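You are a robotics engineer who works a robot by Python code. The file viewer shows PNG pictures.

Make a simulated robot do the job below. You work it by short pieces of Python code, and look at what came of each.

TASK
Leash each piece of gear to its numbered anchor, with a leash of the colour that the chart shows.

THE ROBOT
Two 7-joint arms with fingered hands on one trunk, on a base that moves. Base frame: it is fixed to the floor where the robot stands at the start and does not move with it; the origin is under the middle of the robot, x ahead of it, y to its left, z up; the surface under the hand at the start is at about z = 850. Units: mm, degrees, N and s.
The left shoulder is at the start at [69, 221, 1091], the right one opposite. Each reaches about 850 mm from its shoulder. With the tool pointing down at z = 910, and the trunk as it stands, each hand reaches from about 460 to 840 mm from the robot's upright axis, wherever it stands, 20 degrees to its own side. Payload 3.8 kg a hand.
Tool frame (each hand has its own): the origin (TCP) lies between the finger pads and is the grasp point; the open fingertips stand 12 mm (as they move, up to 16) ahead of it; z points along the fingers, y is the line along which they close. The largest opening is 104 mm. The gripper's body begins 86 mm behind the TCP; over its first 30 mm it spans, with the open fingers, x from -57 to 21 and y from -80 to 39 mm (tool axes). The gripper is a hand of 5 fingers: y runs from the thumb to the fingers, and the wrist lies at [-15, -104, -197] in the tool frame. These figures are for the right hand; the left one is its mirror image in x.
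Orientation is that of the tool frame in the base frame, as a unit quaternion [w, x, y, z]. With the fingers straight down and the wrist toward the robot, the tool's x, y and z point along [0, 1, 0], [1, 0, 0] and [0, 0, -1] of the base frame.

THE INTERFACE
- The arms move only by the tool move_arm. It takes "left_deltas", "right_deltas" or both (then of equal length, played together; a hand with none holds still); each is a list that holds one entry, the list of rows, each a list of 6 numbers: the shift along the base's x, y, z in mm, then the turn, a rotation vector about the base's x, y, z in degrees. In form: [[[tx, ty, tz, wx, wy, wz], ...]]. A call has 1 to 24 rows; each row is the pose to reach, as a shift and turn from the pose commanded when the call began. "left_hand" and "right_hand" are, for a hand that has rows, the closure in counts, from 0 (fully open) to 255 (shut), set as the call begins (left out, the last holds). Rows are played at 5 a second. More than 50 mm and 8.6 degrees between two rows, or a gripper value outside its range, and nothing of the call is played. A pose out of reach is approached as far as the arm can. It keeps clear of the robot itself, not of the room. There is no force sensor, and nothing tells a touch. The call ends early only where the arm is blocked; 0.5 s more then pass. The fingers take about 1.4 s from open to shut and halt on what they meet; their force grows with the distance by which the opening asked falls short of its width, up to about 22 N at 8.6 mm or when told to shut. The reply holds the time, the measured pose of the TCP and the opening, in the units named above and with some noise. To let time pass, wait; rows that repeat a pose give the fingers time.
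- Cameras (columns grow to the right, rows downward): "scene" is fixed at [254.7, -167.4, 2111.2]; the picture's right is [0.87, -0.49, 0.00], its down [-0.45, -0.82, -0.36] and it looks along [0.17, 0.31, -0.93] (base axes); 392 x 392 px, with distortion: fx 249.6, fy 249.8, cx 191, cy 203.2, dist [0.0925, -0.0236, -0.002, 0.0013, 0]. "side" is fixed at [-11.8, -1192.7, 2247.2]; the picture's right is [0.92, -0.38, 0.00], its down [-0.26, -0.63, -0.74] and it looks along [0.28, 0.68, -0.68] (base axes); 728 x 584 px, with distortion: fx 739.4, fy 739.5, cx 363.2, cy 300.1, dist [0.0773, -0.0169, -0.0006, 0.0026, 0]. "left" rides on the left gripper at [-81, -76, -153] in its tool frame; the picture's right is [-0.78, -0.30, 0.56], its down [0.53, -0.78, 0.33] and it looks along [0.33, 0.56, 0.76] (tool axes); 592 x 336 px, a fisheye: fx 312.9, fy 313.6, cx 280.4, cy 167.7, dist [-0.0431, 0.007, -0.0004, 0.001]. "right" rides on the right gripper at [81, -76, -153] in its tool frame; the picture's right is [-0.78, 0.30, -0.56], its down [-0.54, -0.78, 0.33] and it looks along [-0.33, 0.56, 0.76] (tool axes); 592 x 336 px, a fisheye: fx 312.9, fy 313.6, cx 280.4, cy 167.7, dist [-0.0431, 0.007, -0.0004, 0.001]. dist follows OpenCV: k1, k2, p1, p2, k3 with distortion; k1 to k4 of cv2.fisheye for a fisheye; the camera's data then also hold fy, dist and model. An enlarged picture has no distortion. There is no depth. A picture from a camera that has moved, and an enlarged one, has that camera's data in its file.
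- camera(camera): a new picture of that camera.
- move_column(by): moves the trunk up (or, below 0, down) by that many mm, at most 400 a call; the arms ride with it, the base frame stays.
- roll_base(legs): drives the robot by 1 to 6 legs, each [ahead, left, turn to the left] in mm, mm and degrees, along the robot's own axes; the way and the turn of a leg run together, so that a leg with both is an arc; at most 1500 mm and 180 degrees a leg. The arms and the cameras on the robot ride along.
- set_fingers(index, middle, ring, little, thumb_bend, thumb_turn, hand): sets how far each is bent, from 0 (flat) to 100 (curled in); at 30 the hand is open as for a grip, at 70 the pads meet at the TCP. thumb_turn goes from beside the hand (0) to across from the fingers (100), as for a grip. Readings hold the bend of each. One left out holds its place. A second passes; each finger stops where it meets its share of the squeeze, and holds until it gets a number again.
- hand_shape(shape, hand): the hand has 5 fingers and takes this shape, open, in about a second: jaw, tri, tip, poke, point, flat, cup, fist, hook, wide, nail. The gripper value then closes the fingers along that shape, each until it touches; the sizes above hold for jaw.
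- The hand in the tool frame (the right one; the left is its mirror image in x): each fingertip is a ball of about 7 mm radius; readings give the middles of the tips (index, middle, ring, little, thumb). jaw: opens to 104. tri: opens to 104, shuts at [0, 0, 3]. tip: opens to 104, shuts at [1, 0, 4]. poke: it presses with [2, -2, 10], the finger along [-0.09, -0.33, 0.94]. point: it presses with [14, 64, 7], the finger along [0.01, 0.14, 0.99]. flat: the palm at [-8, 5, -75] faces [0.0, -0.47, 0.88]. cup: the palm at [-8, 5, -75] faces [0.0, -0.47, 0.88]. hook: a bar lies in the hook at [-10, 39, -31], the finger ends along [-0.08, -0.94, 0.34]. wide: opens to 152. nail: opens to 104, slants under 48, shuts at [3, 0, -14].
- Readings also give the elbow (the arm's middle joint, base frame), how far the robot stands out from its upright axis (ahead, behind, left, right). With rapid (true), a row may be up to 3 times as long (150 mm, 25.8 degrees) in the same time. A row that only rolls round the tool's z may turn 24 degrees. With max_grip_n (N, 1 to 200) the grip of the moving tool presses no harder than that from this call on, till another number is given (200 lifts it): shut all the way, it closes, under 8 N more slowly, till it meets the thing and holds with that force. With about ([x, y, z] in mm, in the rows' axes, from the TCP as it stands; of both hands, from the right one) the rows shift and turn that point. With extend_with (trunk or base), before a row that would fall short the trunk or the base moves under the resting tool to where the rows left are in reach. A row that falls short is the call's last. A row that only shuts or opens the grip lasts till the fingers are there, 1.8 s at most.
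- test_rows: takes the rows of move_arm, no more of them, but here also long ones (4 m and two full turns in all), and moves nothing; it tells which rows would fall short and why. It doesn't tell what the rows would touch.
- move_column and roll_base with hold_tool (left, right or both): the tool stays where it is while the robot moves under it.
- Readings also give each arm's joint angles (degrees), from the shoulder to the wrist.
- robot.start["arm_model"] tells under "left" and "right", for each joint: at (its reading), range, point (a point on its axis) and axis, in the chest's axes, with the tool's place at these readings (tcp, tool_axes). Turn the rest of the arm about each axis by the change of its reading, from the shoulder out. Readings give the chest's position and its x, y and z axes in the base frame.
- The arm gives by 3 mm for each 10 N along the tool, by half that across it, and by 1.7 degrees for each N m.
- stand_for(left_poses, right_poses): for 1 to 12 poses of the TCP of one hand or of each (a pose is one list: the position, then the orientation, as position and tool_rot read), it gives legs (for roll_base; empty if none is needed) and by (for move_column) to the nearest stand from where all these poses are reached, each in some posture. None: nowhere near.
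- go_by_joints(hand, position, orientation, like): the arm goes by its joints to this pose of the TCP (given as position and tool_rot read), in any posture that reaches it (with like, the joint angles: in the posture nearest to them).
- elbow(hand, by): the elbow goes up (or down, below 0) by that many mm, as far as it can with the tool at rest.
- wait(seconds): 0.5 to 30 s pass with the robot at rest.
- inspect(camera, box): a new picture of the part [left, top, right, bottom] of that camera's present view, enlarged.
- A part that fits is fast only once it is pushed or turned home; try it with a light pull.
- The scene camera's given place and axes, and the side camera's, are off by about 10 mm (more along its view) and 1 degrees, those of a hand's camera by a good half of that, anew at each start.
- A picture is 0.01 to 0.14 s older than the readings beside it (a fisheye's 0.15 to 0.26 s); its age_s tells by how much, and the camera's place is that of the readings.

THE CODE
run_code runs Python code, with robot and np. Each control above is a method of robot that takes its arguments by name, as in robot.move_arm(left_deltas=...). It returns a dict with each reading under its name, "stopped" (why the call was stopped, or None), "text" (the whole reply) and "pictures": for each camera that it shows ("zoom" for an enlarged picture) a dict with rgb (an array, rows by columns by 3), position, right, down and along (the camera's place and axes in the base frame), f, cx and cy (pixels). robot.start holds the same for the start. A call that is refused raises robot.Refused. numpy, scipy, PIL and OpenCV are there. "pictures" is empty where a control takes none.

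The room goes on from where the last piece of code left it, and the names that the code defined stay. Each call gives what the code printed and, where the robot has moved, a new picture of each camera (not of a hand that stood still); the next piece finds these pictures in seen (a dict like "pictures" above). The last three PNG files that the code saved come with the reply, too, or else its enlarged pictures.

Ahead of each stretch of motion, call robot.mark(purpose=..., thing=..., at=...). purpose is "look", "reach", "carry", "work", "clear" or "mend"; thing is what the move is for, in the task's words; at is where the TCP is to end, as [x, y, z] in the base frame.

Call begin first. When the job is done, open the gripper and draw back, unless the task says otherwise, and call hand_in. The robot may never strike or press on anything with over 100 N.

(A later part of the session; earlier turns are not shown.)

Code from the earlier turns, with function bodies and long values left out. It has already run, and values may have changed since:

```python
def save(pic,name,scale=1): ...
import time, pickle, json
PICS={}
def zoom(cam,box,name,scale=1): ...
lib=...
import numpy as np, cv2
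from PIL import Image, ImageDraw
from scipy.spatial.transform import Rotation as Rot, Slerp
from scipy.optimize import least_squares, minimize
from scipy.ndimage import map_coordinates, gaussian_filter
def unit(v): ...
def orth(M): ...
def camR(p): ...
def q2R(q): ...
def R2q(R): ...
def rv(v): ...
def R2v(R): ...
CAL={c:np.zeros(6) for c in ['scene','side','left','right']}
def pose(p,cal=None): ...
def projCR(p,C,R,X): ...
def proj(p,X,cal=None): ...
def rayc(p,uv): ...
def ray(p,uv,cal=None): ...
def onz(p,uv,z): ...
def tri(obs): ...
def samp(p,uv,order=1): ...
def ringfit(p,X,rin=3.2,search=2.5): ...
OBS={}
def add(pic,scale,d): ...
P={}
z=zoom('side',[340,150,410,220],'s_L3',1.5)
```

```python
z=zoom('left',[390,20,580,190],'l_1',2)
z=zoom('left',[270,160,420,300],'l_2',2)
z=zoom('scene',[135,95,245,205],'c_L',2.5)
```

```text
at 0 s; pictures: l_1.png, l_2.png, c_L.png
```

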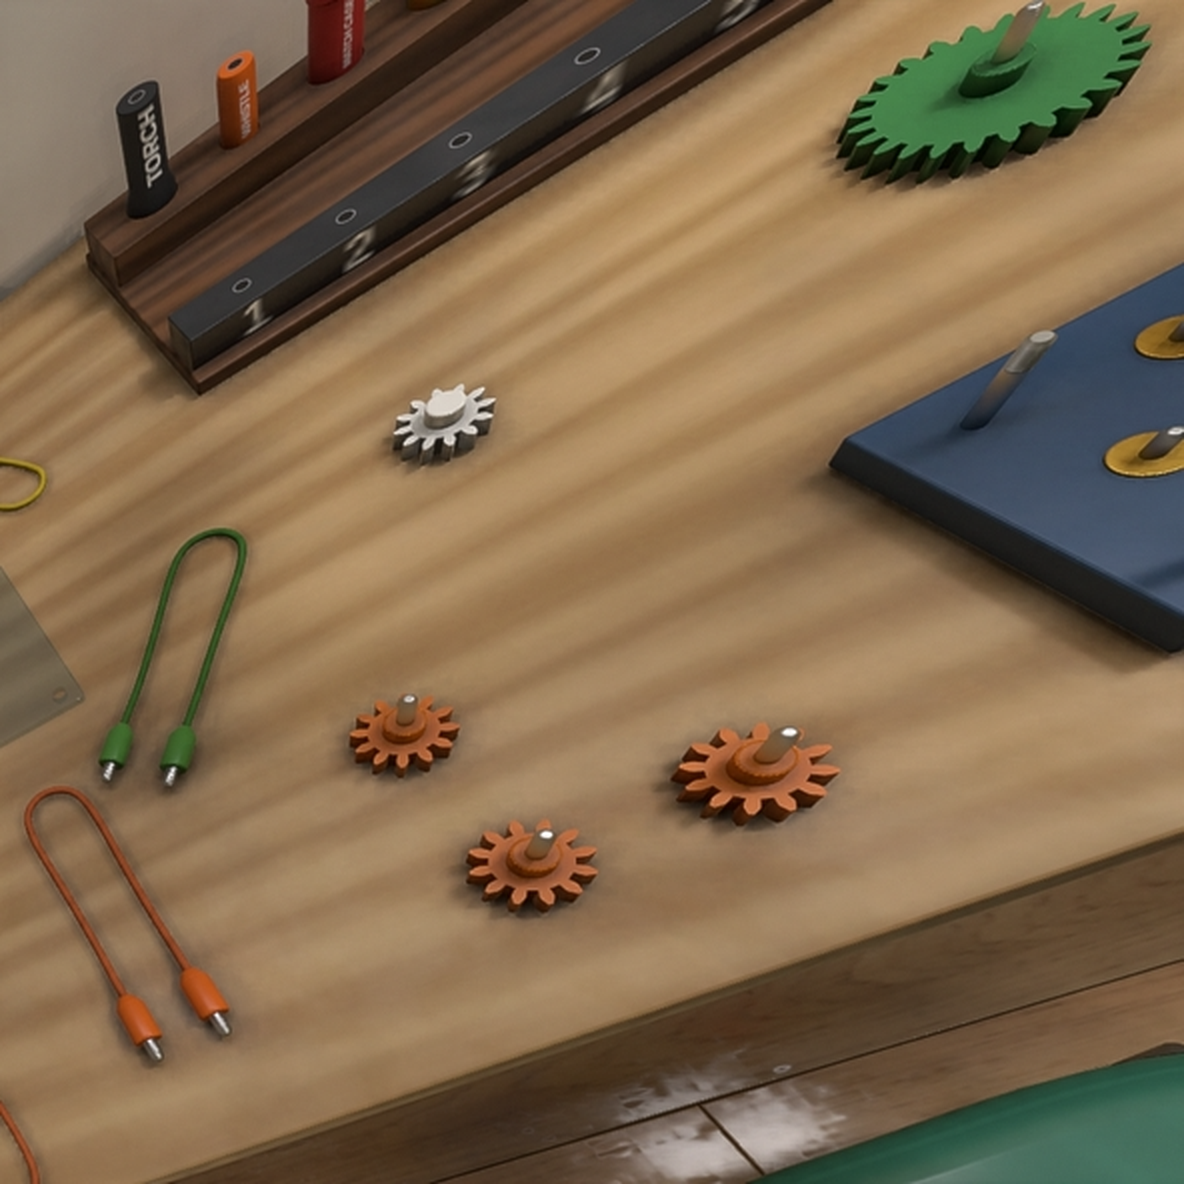

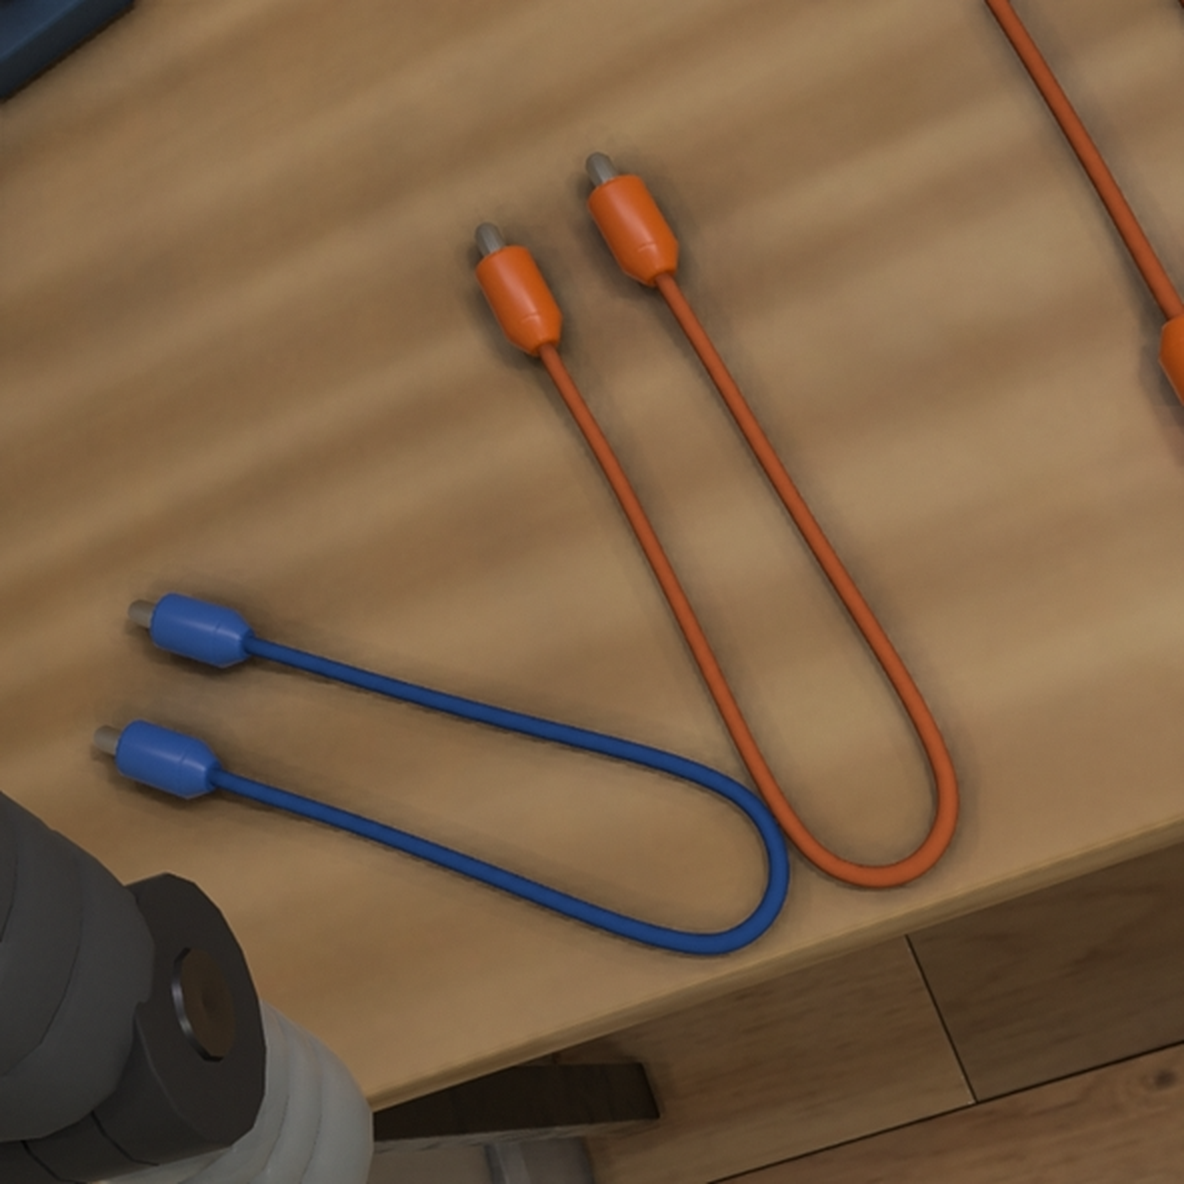

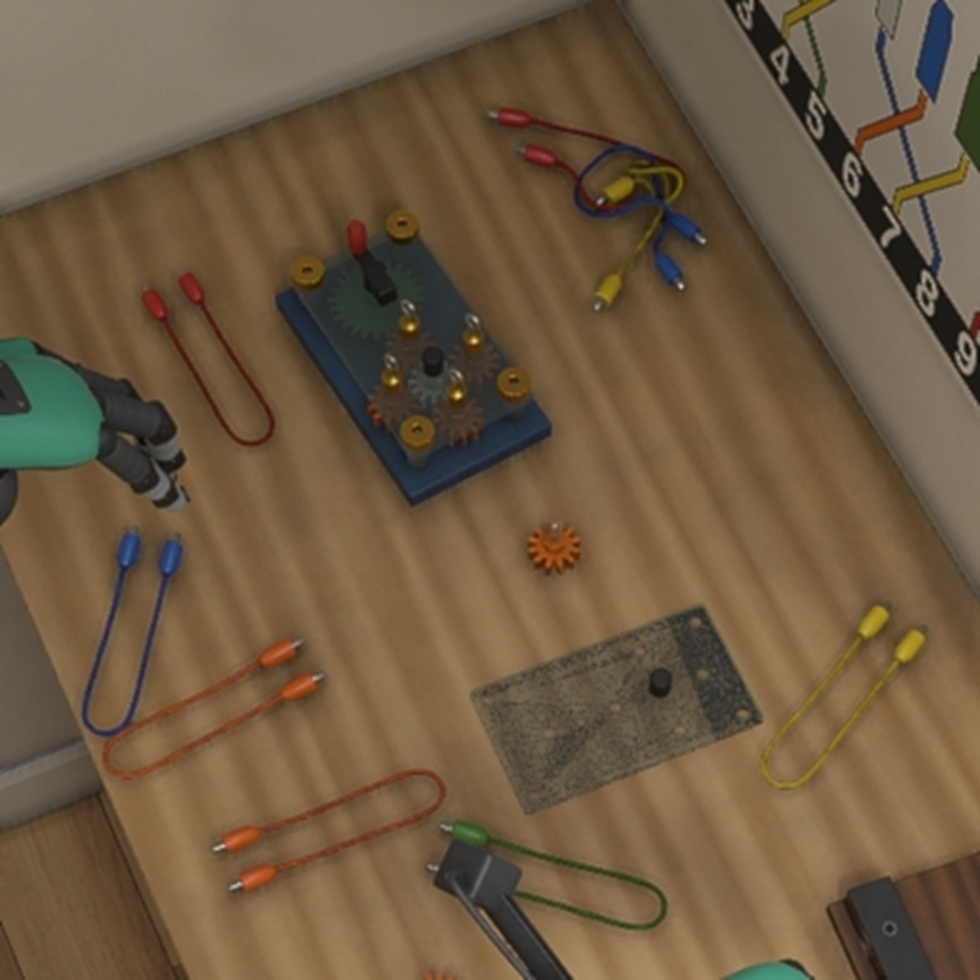

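```python
add('s_L1',1.5,dict(Bat=(265,72),Bbt=(342,87),O1at=(550,250),O1bt=(579,298),O2at=(301,524),O2bt=(320,581),N1at=(750,522),N1bt=(711,576),SG1=(687,695),SG2=(460,745),O1ae=(460,272),O1be=(488,321),O2ae=(399,505),O2be=(418,561),N1be=(803,600)))
add('l_2',2,dict(O1at=(482,225),O1ae=(545,346),O1bt=(594,155),O1be=(662,274),Bbt=(129,610),Bat=(95,737)))
add('l0a',2,dict(O2at=(440,803),O2ae=(321,585),O2bt=(672,716),O2be=(540,493)))
add('l_1',2,dict(A1=(242,285),A2=(345,216),A3=(460,140),A4=(587,56),G1=(136,96),G2=(235,64),SG1=(410,699),SG2=(546,834),N1at=(107,783),N1bt=(168,786),WG=(446,402),GG=(1034,6)))
add('r0b',2,dict(N1at=(74,583),N1bt=(91,742),N1be=(379,716),SG1=(407,1138)))
add('r0a',2,dict(WG=(55,890)))
add('c_L',2.5,dict(O1at=(302,642),O1bt=(324,677),O2at=(214,850),O2bt=(230,888),N1at=(441,827),A1=(889,928),R2at=(487,113),R2bt=(516,149),Y2at=(596,309),B2at=(683,290),B2bt=(704,242),Nu1=(307,270),Nu2=(402,224),Nu3=(513,381)))
add('s_L2',1.5,dict(R2at=(503,100),R2bt=(545,149),Y2at=(655,372),B2at=(825,350),B2bt=(882,292),Nu1=(112,230),Nu2=(302,182),Nu3=(465,396)))
add('s_rackA',1.5,dict(GG=(84,810)))
add('c_rack',2.5,dict(GG=(149,538)))
SOCK=[f'{a}{i}' for a in 'AG' for i in range(1,11)]
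for k in SOCK:
    out=[]
    for n in OBS[k]:
        p=PICS[n]; X=onz(p,OBS[k][n],P[k][2]); uv,r,s=ringfit(p,X,search=1.0)
        out.append((n,np.round(uv-OBS[k][n],1).tolist(),round(r,2)))
        OBS[k][n]=uv
    if k in('A1','A4','G1','G2','G6','G9'): print(k,out)
def ba0():
    keys=[k for k in OBS if len({PICS[n]['cam'] for n in OBS[k]})>1]
    X0=np.array([tri([(PICS[n],uv) for n,uv in OBS[k].items()])[0] for k in keys])
    cams=['scene','side','left','right']
    def f(v):
        cal={c:v[6*i:6*i+6] for i,c in enumerate(cams)}; X=v[24:].reshape(-1,3); r=[]
        ps={n:pose(p,cal) for n,p in PICS.items()}
        for k,x in zip(keys,X):
            for n,uv in OBS[k].items():
                r+=list((projCR(PICS[n],*ps[n],x)-uv)/(0.25 if k in SOCK else 1.0))
        for c in cams:
            s=(np.array([6,6,10,.6,.6,.6]) if c in('scene','side') else np.array([3,3,5,.35,.35,.35])); r+=list(cal[c]/s)
        A=np.array([X[keys.index(f'A{i}')] for i in range(1,11)]); r+=list((A[:,2]-A[:,2].mean())/.1)
        T=np.array([x[2] for k,x in zip(keys,X) if k[-1]=='t' and k[1]!='2' or k in('O2at','O2bt','R2at','Y2at','B2at')]); r+=list((T-T.mean())/.7)
        return np.array(r)
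    s=least_squares(f,np.r_[np.zeros(24),X0.ravel()],loss='soft_l1',x_scale='jac')
    for i,c in enumerate(cams): CAL[c]=s.x[6*i:6*i+6]; print(c,CAL[c].round(2))
    print('rms',np.sqrt(np.mean(s.fun**2)))
    for k,x in zip(keys,s.x[24:].reshape(-1,3)): P[k]=x; print(k,x.round(1),end='; ')
ba0()
print(np.round([np.linalg.norm(P[f'A{i}']-P[f'A{i+1}']) for i in range(1,10)],2))
```

```text
A1 [('s_rackA', [0.1, 0.2], np.float64(3.11)), ('c_rack', [0.1, 0.2], np.float64(2.11)), ('r0a', [0.3, 0.4], np.float64(3.05)), ('l_1', [-0.3, 0.1], np.float64(2.7)), ('c_L', [0.0, 0.0], np.float64(2.17))]
A4 [('s_rackA', [0.5, 0.4], np.float64(3.15)), ('c_rack', [-0.2, -0.2], np.float64(2.55)), ('r0a', [0.1, 0.4], np.float64(3.05)), ('l_1', [-0.1, -0.2], np.float64(2.94))]
G1 [('s_rackA', [0.0, 0.3], np.float64(3.11)), ('c_rack', [0.2, 0.3], np.float64(2.25)), ('r0a', [0.4, 0.4], np.float64(2.95)), ('l_1', [0.3, -0.1], np.float64(2.48))]
G2 [('s_rackA', [0.1, 0.6], np.float64(3.2)), ('c_rack', [-0.1, -0.1], np.float64(2.72)), ('r0a', [-0.1, 0.3], np.float64(3.04)), ('l_1', [-0.3, -0.2], np.float64(3.07))]
G6 [('s_rackA', [0.1, 0.3], np.float64(3.2)), ('s_rackB', [0.6, -0.1], np.float64(3.23)), ('c_rack', [0.1, -0.4], np.float64(2.84))]
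G9 [('s_rackB', [0.3, 0.3], np.float64(3.34)), ('c_rack', [-0.2, 0.2], np.float64(3.11))]
scene [ 3.46 -1.94 -7.18 -0.14 -0.03  0.18]
side [ 0.32  0.12  7.73 -0.06  0.36  0.43]
left [ 1.21  3.66  2.83 -0.09 -0.32 -0.09]
right [ 2.35 -0.67 -2.27  0.22  0.2   0.45]
rms 0.392425439877163
A1 [696.5 143.5 879.6]; A2 [688.8  96.  879.6]; A3 [681.   48.4 879.6]; A4 [6.732e+02 8.000e-01 8.797e+02]; A5 [665.4 -46.7 879.6]; A6 [657.7 -94.3 879.6]; G1 [805.4 125.6 935.8]; G2 [797.7  78.2 915.6]; G3 [789.8  30.5 929.8]; G4 [782.1 -17.  905.8]; G5 [774.3 -64.5 933.8]; G6 [ 766.7 -111.9  911.5]; G7 [ 758.8 -159.7  925.9]; A7 [ 649.9 -141.9  879.6]; A8 [ 642.1 -189.4  879.6]; A9 [ 634.4 -237.   879.6]; A10 [ 626.6 -284.5  879.6]; G8 [ 751.3 -207.   935.4]; G9 [ 743.4 -254.8  919.7]; G10 [ 735.6 -302.3  931.7]; Bat [429.5 629.  854.5]; Bbt [451.2 610.9 854.5]; O1at [487.1 499.5 854.2]; O1bt [487.3 471.3 854.5]; O2at [368.8 398.1 854.7]; O2bt [366.  370.1 854.5]; N1at [499.7 343.9 854.4]; N1bt [479.3 324.4 854.5]; SG1 [443.4 244.2 883.9]; SG2 [373.6 249.8 884. ]; O1ae [455.6 498.9 855. ]; O1be [455.9 470.5 855.5]; O2ae [400.2 394.9 854.8]; O2be [397.4 366.6 855.1]; N1be [500.8 300.7 856. ]; WG [564.4 139.1 868.5]; GG [551.1 -40.2 884.2]; R2at [792.9 809.3 854.4]; R2bt [794.6 772.3 854.6]; Y2at [775.8 625.9 854.3]; B2at [836.6 613.7 854.5]; B2bt [871.2 640.5 853.2]; Nu1 [607.  718.3 901.8]; Nu2 [679.5 720.3 901.7]; Nu3 [683.5 576.3 901.7]; [48.11 48.2  48.21 48.19 48.14 48.27 48.18 48.14 48.16]
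at 0 s; pictures: none, as the robot has not moved
```

```python
lib2=r'''
def ortho(pics,x0,x1,y0,y1,z,res=1.0,grid=50):
    """top view: x up, y to the left"""
    xs=np.arange(x1,x0,-res); ys=np.arange(y1,y0,-res)
    X=np.stack(np.broadcast_arrays(xs[:,None],ys[None,:],np.float64(z)),-1)
    out=np.zeros(X.shape[:2]+(3,))
    for p in pics:
        uv=proj(p,X); h,w=p['rgb'].shape[:2]; C,R=pose(p)
        ok=(uv[...,0]>1)&(uv[...,0]<w-2)&(uv[...,1]>1)&(uv[...,1]<h-2)&(((X-C)@R[:,2])>0)
        out[ok]=samp(p,uv)[ok]
    im=Image.fromarray(out.clip(0,255).astype('uint8')); d=ImageDraw.Draw(im)
    if grid:
        for x in np.arange(np.ceil(x0/grid)*grid,x1,grid):
            for y in np.arange(np.ceil(y0/grid)*grid,y1,grid):
                u,v=(y1-y)/res,(x1-x)/res; d.line([u-2,v,u+2,v],fill='cyan'); d.line([u,v-2,u,v+2],fill='cyan')
            d.text((1,(x1-x)/res-5),str(int(x)),fill='white')
        for y in np.arange(np.ceil(y0/grid)*grid,y1,grid): d.text(((y1-y)/res-8,1),str(int(y)),fill='white')
    return im
'''
open('lib2.py','w').write(lib2); exec(lib2)
def zq(cam,box):
    r=robot.inspect(camera=cam,box=[int(round(b)) for b in box]); z=r['pictures']['zoom']; z['cam']=cam; return z
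tiles=[zq('scene',[x,y,x+75,y+75]) for x in range(120,300,65) for y in range(85,330,62)]
im=ortho([PICS['start_scene']]+tiles,280,960,-640,960,850,1.0); im.save('map.png')
ortho([PICS['l0a']],355,425,355,410,855,0.1,5).save('plug.png')
```

```text
at 0 s; pictures: map.png, plug.png
```

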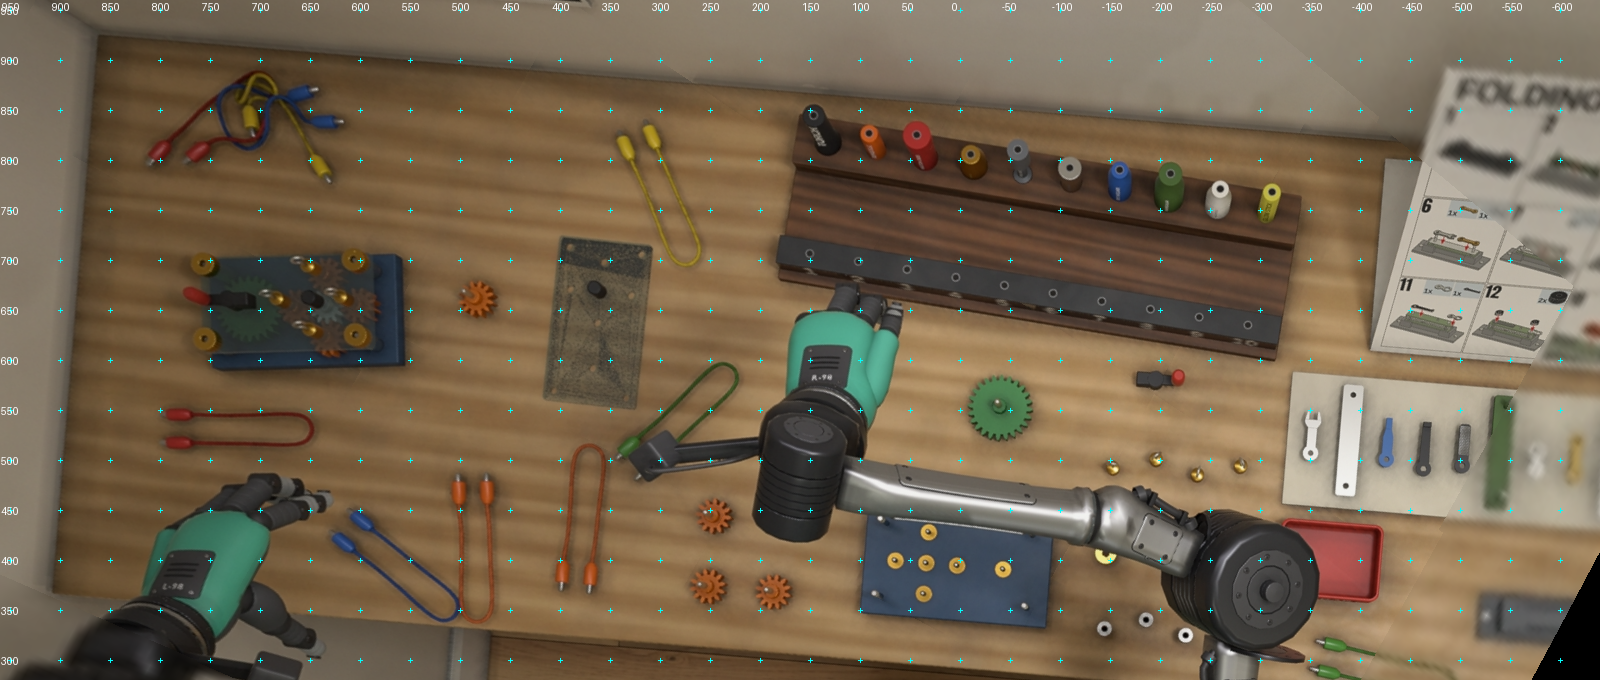

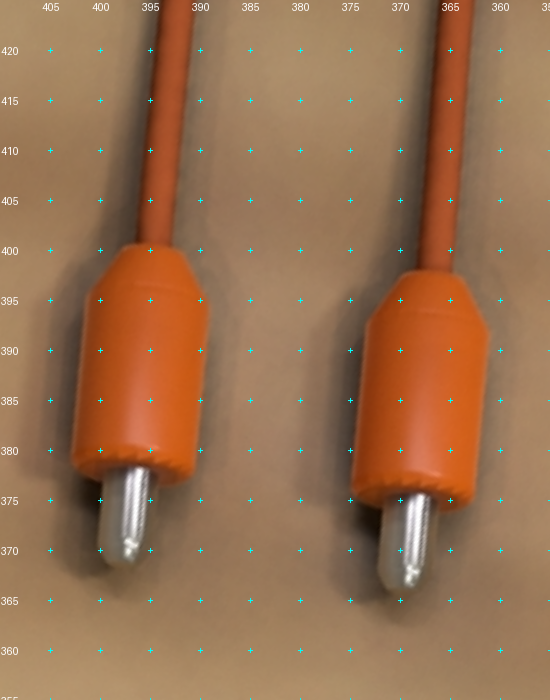

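```python
lib3=r'''
AM=robot.start['arm_model']
def _rot(a,t):
    K=np.array([[0,-a[2],a[1]],[a[2],0,-a[0]],[-a[1],a[0],0]]); return np.eye(3)+np.sin(t)*K+(1-np.cos(t))*K@K
KM={h:dict(at=np.array(AM[h]['at']),rng=np.array(AM[h]['range']),pt=np.array(AM[h]['point']),ax=np.array([unit(a) for a in AM[h]['axis']]),tcp=np.array(AM[h]['tcp']),R=orth(np.array(AM[h]['tool_axes']).T)) for h in AM}
def chest(st): return np.array(st['chest position'],float),orth(np.array(st['chest axes'],float).T)
def fk(h,q,ch):
    m=KM[h]; R=ch[1].copy(); t=ch[0].copy(); pts=[];axs=[]
    for i in range(7):
        pts.append(R@m['pt'][i]+t); axs.append(R@m['ax'][i])
        Ri=_rot(m['ax'][i],np.radians(q[i]-m['at'][i])); t=t+R@(m['pt'][i]-Ri@m['pt'][i]); R=R@Ri
    return R@m['tcp']+t,R@m['R'],np.array(pts),np.array(axs)
def logR(R):
    w=np.array([R[2,1]-R[1,2],R[0,2]-R[2,0],R[1,0]-R[0,1]])/2; s=np.linalg.norm(w); c=(np.trace(R)-1)/2
    if s<1e-6: return w if c>0 else Rot.from_matrix(R).as_rotvec()
    return w/s*np.arctan2(s,c)
def ik(h,X,R,ch,q0,it=60,mid=0.3,marg=2):
    m=KM[h]; lo=m['rng'][:,0]+marg; hi=m['rng'][:,1]-marg; q=np.clip(np.array(q0,float),lo,hi); c=(lo+hi)/2; w=(hi-lo)/2
    for k in range(it):
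        x,r,pts,axs=fk(h,q,ch); e=np.r_[(X-x)/300,logR(R@r.T)]
        J=np.vstack([np.cross(axs,x-pts).T/300,axs.T]); n=np.linalg.norm(e)
        if n<2e-4 and k>it//3: break
        if n>.4: e=e*.4/n
        free=np.ones(7)
        for _ in range(2):
            Jf=J*free; Ji=Jf.T@np.linalg.inv(Jf@Jf.T+np.eye(6)*(1e-4+.02*min(n,.4)))
            dq=Ji@e
            if k<it//3: dq=dq+(np.eye(7)-Ji@Jf)@(-mid*.3*((q-c)/w)**5*free)
            bad=((q<=lo)&(dq<0))|((q>=hi)&(dq>0))
            if not bad.any(): break
            free[bad]=0
        q=np.clip(q+np.degrees(dq),lo,hi)
    x,r,pts,axs=fk(h,q,ch)
    err=np.linalg.norm(X-x)+np.degrees(np.linalg.norm(logR(R@r.T)))*3
    return q,err,min((q-m['rng'][:,0]).min(),(m['rng'][:,1]-q).min()),pts
SEEDS=[[20,30,0,90,0,0,0],[40,60,-40,90,60,40,60],[40,60,40,90,-60,40,-60],[40,60,40,90,60,-40,0],[40,60,-40,90,-60,-40,0],[20,40,0,80,120,60,-120],[20,40,0,80,-120,60,120],[80,60,60,80,0,-50,90],[80,60,-60,80,0,-50,-90]]
def ikbest(h,X,R,ch,seeds=None):
    best=None
    for s in (seeds or SEEDS):
        r=ik(h,np.array(X,float),R,ch,s)
        if r[1]<1.5 and (best is None or r[2]>best[2]): best=r
    return best
def toolR(h,pdir,down,a):
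    """tool axes for a plug whose pin points along pdir; 'down' is the fingers' direction across the plug;
    a: angle from tool z to the pin, + toward the index (camera) side"""
    p=unit(pdir); d=unit(np.array(down,float)-np.dot(down,p)*p); s=np.radians(a)
    z=np.cos(s)*p+abs(np.sin(s))*d
    xi=np.sin(s)*p-np.sign(a)*np.cos(s)*d
    x=xi if h=='right' else -xi
    return np.array([x,np.cross(z,x),z]).T
def hd(deg): return np.array([np.cos(np.radians(deg)),np.sin(np.radians(deg)),0])
DOWN=np.array([0,0,-1.])
'''
open('lib3.py','w').write(lib3); exec(lib3)
ST=robot.start; ch=chest(ST)
for h in['left','right']:
    x,r,pts,_=fk(h,ST[h+'_joint angles'],ch); print(x.round(1),ST[h+'_position'],pts.round(0).tolist())
t=time.time()
for h in['left','right']:
  for a in(50,-50):
    print(h,a)
    for nm,X in(('pick(480,350)',[480,350 if h=='left' else 100,856]),('pick(600,0)',[600,0,856])):
        print('  ',nm,[(y,int(b[2])) if (b:=ikbest(h,X,toolR(h,hd(y),DOWN,a),ch,SEEDS[:7])) else (y,None) for y in range(-180,180,30)])
    for nm in('A1','A10','G1','G10'):
        print('  ',nm,[(y,int(b[2])) if (b:=ikbest(h,P[nm]+[0,0,10],toolR(h,DOWN,hd(y),a),ch,SEEDS[:7])) else (y,None) for y in range(-120,121,30)])
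print(time.time()-t)
```

```text
[ 358.3  477.1 1111.5] [358.3, 476.1, 1111.3] [[69.0, 153.0, 1092.0], [69.0, 222.0, 1092.0], [69.0, 305.0, 1065.0], [84.0, 508.0, 1027.0], [142.0, 522.0, 1118.0], [254.0, 492.0, 1309.0], [287.0, 492.0, 1265.0]]
[ 503.7   56.2 1114.1] [504.0, 56.1, 1112.2] [[69.0, -151.0, 1092.0], [69.0, -221.0, 1092.0], [153.0, -237.0, 1110.0], [352.0, -251.0, 1166.0], [386.0, -161.0, 1217.0], [399.0, 41.0, 1311.0], [432.0, 41.0, 1267.0]]
left 50
   pick(480,350) [(-180, 2), (-150, 19), (-120, 39), (-90, 36), (-60, 17), (-30, 5), (0, 8), (30, 12), (60, 3), (90, 2), (120, 4), (150, None)]
   pick(600,0) [(-180, None), (-150, 30), (-120, 44), (-90, 44), (-60, 31), (-30, 16), (0, 3), (30, None), (60, None), (90, None), (120, None), (150, None)]
   A1 [(-120, None), (-90, None), (-60, None), (-30, 57), (0, 56), (30, 48), (60, 36), (90, 19), (120, None)]
   A10 [(-120, None), (-90, None), (-60, None), (-30, 9), (0, 6), (30, None), (60, None), (90, None), (120, None)]
   G1 [(-120, None), (-90, None), (-60, None), (-30, None), (0, 43), (30, 43), (60, 29), (90, None), (120, None)]
   G10 [(-120, None), (-90, None), (-60, None), (-30, None), (0, None), (30, None), (60, None), (90, None), (120, None)]
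left -50
   pick(480,350) [(-180, None), (-150, 5), (-120, None), (-90, 6), (-60, 21), (-30, 45), (0, 28), (30, 13), (60, 7), (90, 13), (120, 14), (150, 7)]
   pick(600,0) [(-180, None), (-150, None), (-120, None), (-90, None), (-60, 38), (-30, 58), (0, 42), (30, 40), (60, 22), (90, 7), (120, None), (150, None)]
   A1 [(-120, None), (-90, 49), (-60, 49), (-30, 24), (0, 17), (30, 2), (60, None), (90, None), (120, None)]
   A10 [(-120, None), (-90, 12), (-60, 5), (-30, None), (0, None), (30, None), (60, None), (90, None), (120, None)]
   G1 [(-120, None), (-90, None), (-60, 45), (-30, 21), (0, 9), (30, None), (60, None), (90, None), (120, None)]
   G10 [(-120, None), (-90, None), (-60, None), (-30, None), (0, None), (30, None), (60, None), (90, None), (120, None)]
right 50
   pick(480,350) [(-180, 24), (-150, None), (-120, None), (-90, None), (-60, None), (-30, None), (0, 3), (30, 8), (60, 24), (90, 25), (120, 39), (150, 37)]
   pick(600,0) [(-180, None), (-150, None), (-120, None), (-90, None), (-60, None), (-30, None), (0, 3), (30, 16), (60, 31), (90, 43), (120, 44), (150, 30)]
   A1 [(-120, None), (-90, None), (-60, None), (-30, 15), (0, 28), (30, 26), (60, None), (90, None), (120, None)]
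   A10 [(-120, 12), (-90, 24), (-60, 33), (-30, 32), (0, 46), (30, 45), (60, None), (90, None), (120, None)]
   G1 [(-120, None), (-90, None), (-60, None), (-30, None), (0, None), (30, None), (60, None), (90, None), (120, None)]
   G10 [(-120, None), (-90, 31), (-60, 56), (-30, 60), (0, 62), (30, None), (60, None), (90, None), (120, None)]
right -50
   pick(480,350) [(-180, None), (-150, None), (-120, None), (-90, 3), (-60, 7), (-30, 26), (0, 26), (30, 34), (60, 50), (90, 27), (120, None), (150, None)]
   pick(600,0) [(-180, None), (-150, None), (-120, None), (-90, 7), (-60, 22), (-30, 40), (0, 42), (30, 58), (60, 38), (90, None), (120, None), (150, None)]
   A1 [(-120, None), (-90, None), (-60, None), (-30, None), (0, None), (30, 10), (60, 14), (90, 28), (120, None)]
   A10 [(-120, None), (-90, None), (-60, 2), (-30, 10), (0, 21), (30, 28), (60, 38), (90, 56), (120, 26)]
   G1 [(-120, None), (-90, None), (-60, None), (-30, None), (0, None), (30, None), (60, 3), (90, None), (120, None)]
   G10 [(-120, None), (-90, None), (-60, None), (-30, 17), (0, 20), (30, 36), (60, 67), (90, 29), (120, None)]
14.261431217193604
at 0 s; pictures: none, as the robot has not moved
```

```python
robot.mark(purpose='reach',thing='green leash',at=[490,315,856])
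ST=robot.hand_shape(shape='tip',hand='right'); print(ST['text'])
z=zoom('side',[300,195,400,275],'h1',1.3)
z=zoom('right',[190,60,470,336],'h2',1.5)
```

```text
time: 0.9
left_position: [358.3, 476.1, 1111.4]
left_tool_rot: [0.0, 0.708, 0.707, 0.001]
left_grip_width: 103.6
left_shape: jaw
left_bend: [30.0, 30.0, 30.0, 30.0, 30.0, 97.0]
left_fingertips: [[-5.9, 57.9, 2.7], [10.6, 59.3, 3.6], [27.5, 60.7, 0.0], [42.7, 57.5, -18.4], [-0.2, -59.0, 1.9]]
left_joint angles: [11.1, 72.4, 58.0, 112.9, 84.0, -112.5, 8.4]
left_elbow: [82.5, 508.4, 1027.6]
right_position: [503.9, 56.1, 1112.2]
right_tool_rot: [0.0, 0.707, 0.707, 0.001]
right_grip_width: 103.3
right_shape: tip
right_bend: [31.0, 90.0, 92.0, 92.0, 30.0, 97.0]
right_fingertips: [[0.0, 58.0, 3.2], [-8.8, -4.5, -42.0], [-25.0, -7.0, -50.4], [-35.8, -9.1, -56.6], [-0.2, -58.6, 2.1]]
right_joint angles: [114.2, 11.2, -66.3, 91.8, -114.9, 107.7, -108.4]
right_elbow: [351.1, -251.9, 1162.2]
trunk travel left (down, up): [-175.0, 281.0]
robot x, y, heading: [-1.7, 0.3, -0.0]
stands out: [571.0, 316.0, 567.0, 319.0]
chest position: [30.1, 0.8, 1099.8]
chest axes: [[0.9785, 0.0, -0.2061], [0.0, 1.0, -0.0001], [0.2061, 0.0001, 0.9785]]
at 1 s; pictures: scene, side, h1.png, h2.png
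```

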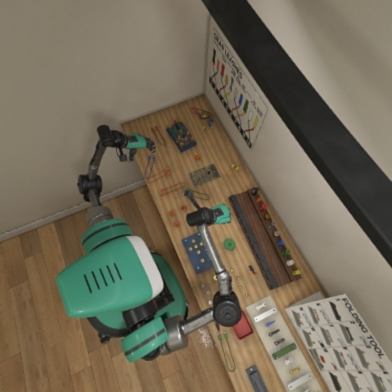

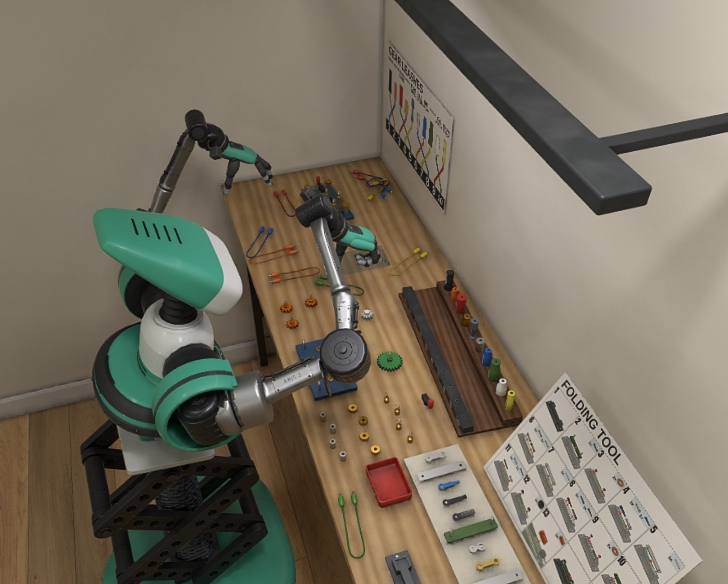

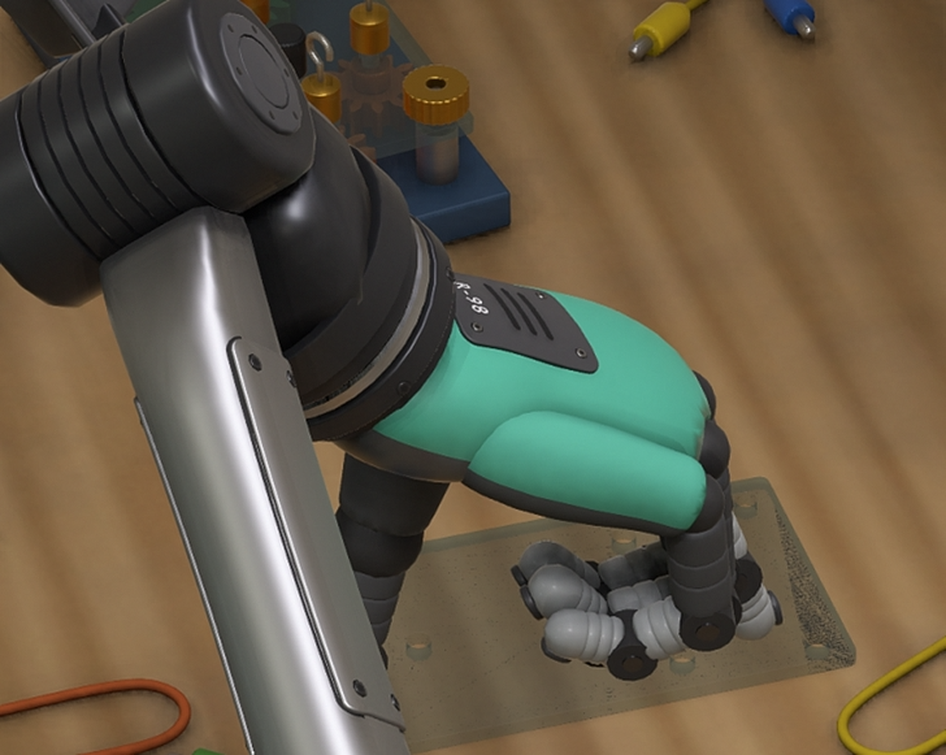

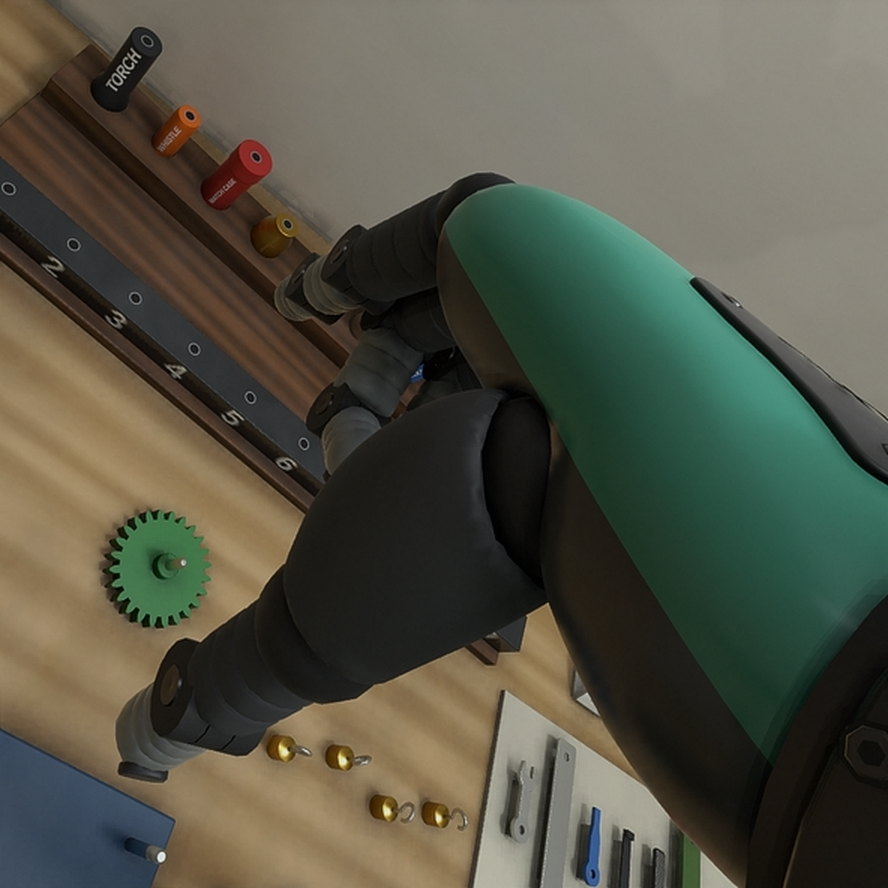

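```python
def tool(h,st=None):
    st=st or ST; return np.array(st[h+'_position'],float),q2R(st[h+'_tool_rot'])
def onplane(p,uv,X0,n):
    C,d=ray(p,uv); return C+d*np.dot(np.array(X0)-C,n)/np.dot(d,n)
T,R=tool('right'); p=PICS['h1']
tips=np.array(ST['right_fingertips'])
print('tips in side',(proj(p,T+tips@R.T)*1.3).round(0).tolist())
print('tips in hand cam',(proj(PICS['h2'],T+tips@R.T)*1.5).round(0).tolist())
for nm,uv,x in(('little PIP cap',(707,628),-52),('little DIP cap',(632,662),-47),('little MCP',(703,505),-48),('little tip',(567,635),-35.8)):
    X=onplane(p,np.array(uv)/1.3,T+R[:,0]*x,R[:,0]); print(nm,((X-T)@R).round(1))
z=zoom('side',[175,100,285,205],'h3',1.4)
z=zoom('scene',[178,180,243,245],'h4',2.5)
z=zoom('scene',[92,115,162,185],'h5',2.5)
```

```text
tips in side [[751.0, 617.0], [535.0, 561.0], [551.0, 576.0], [560.0, 584.0], [322.0, 733.0]]
tips in hand cam [[300.0, 301.0], [387.0, 476.0], [471.0, 517.0], [531.0, 546.0], [157.0, 732.0]]
little PIP cap [-52.   22.6 -44.8]
little DIP cap [-47.    4.9 -36. ]
little MCP [-48.   22.9 -79.9]
little tip [-35.8  -7.4 -40. ]
at 1 s; pictures: h3.png, h4.png, h5.png
```

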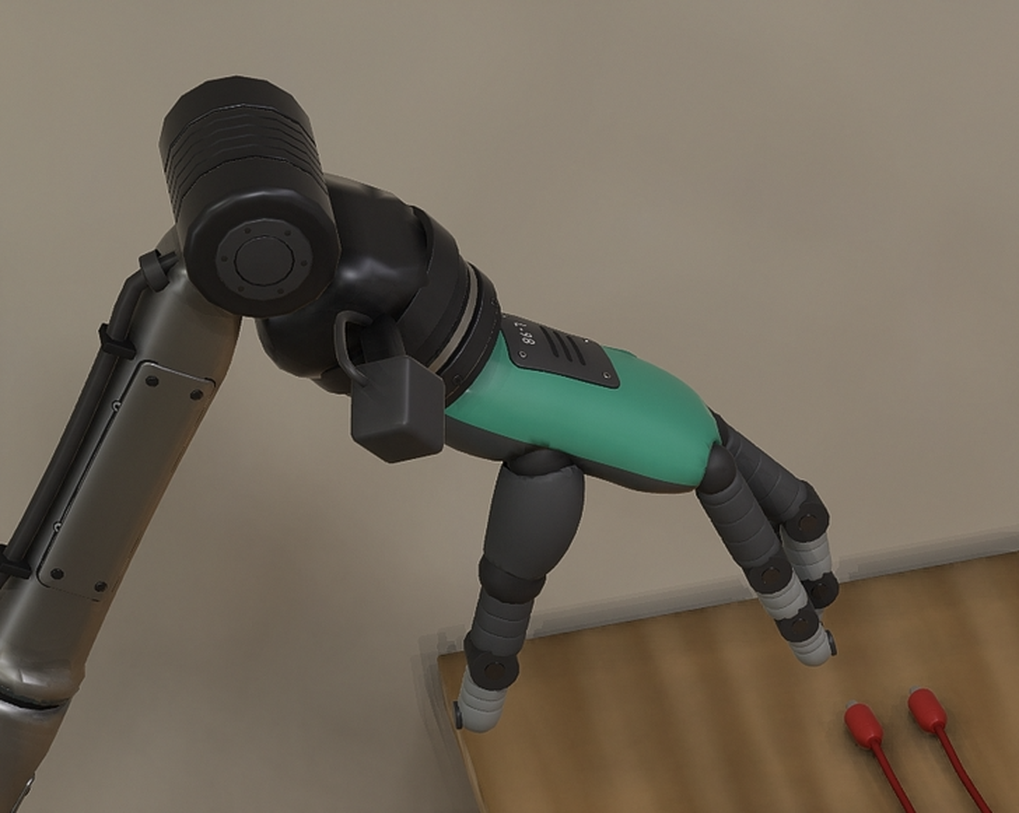

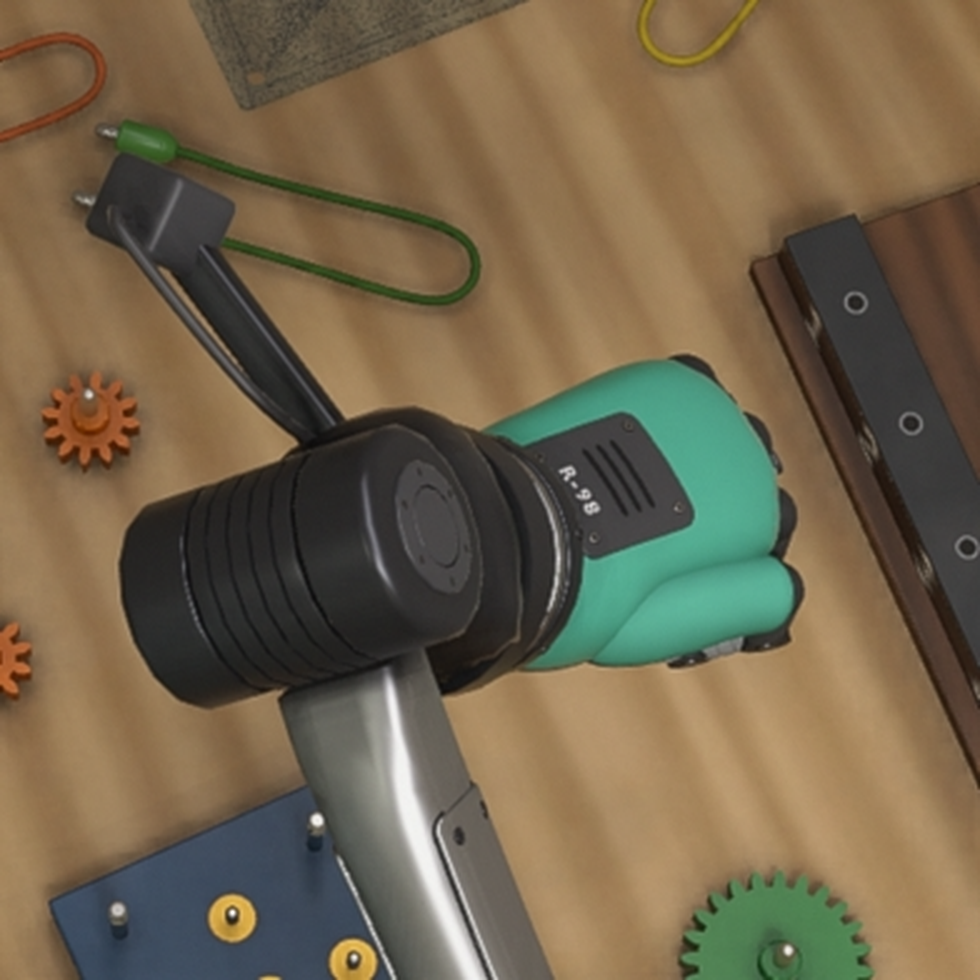

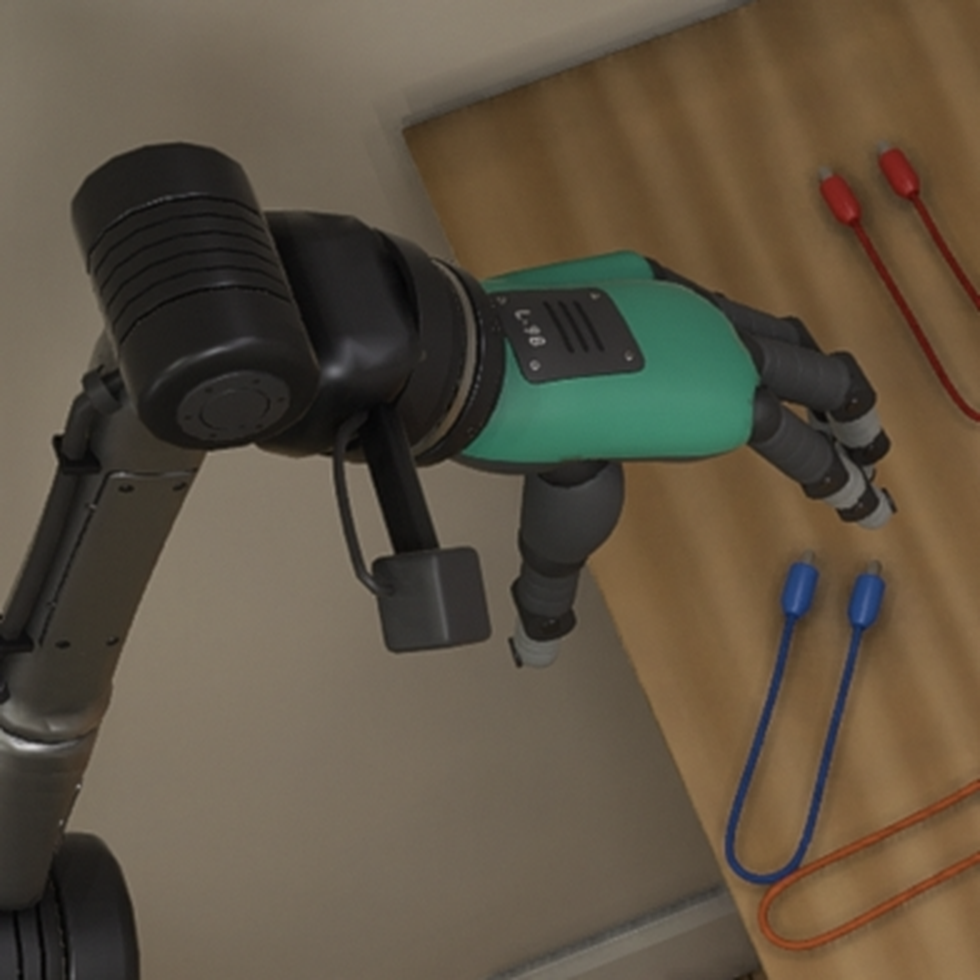

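```python
r=robot.camera(camera='side'); print(r['text'])
z=zoom('side',[300,195,400,275],'h1',1.3)
def draw(p,pts,name,scale=1.3,r=3,col='red',circ=None):
    im=Image.fromarray(np.asarray(p['rgb']).astype('uint8')); im=im.resize((int(im.width*scale),int(im.height*scale)),Image.LANCZOS); d=ImageDraw.Draw(im)
    C,R=pose(p)
    for i,X in enumerate(pts):
        u,v=(proj(p,X)+.5)*scale-.5; rr=r if circ is None else (circ[i] if np.ndim(circ) else circ)*p['f']*scale/((X-C)@R[:,2])
        d.ellipse([u-rr,v-rr,u+rr,v+rr],outline=col)
    im.save(name)
draw(z,T+tips@R.T,'h1.png',circ=7)
```

```text
taken
at 1 s; pictures: h1.png
```

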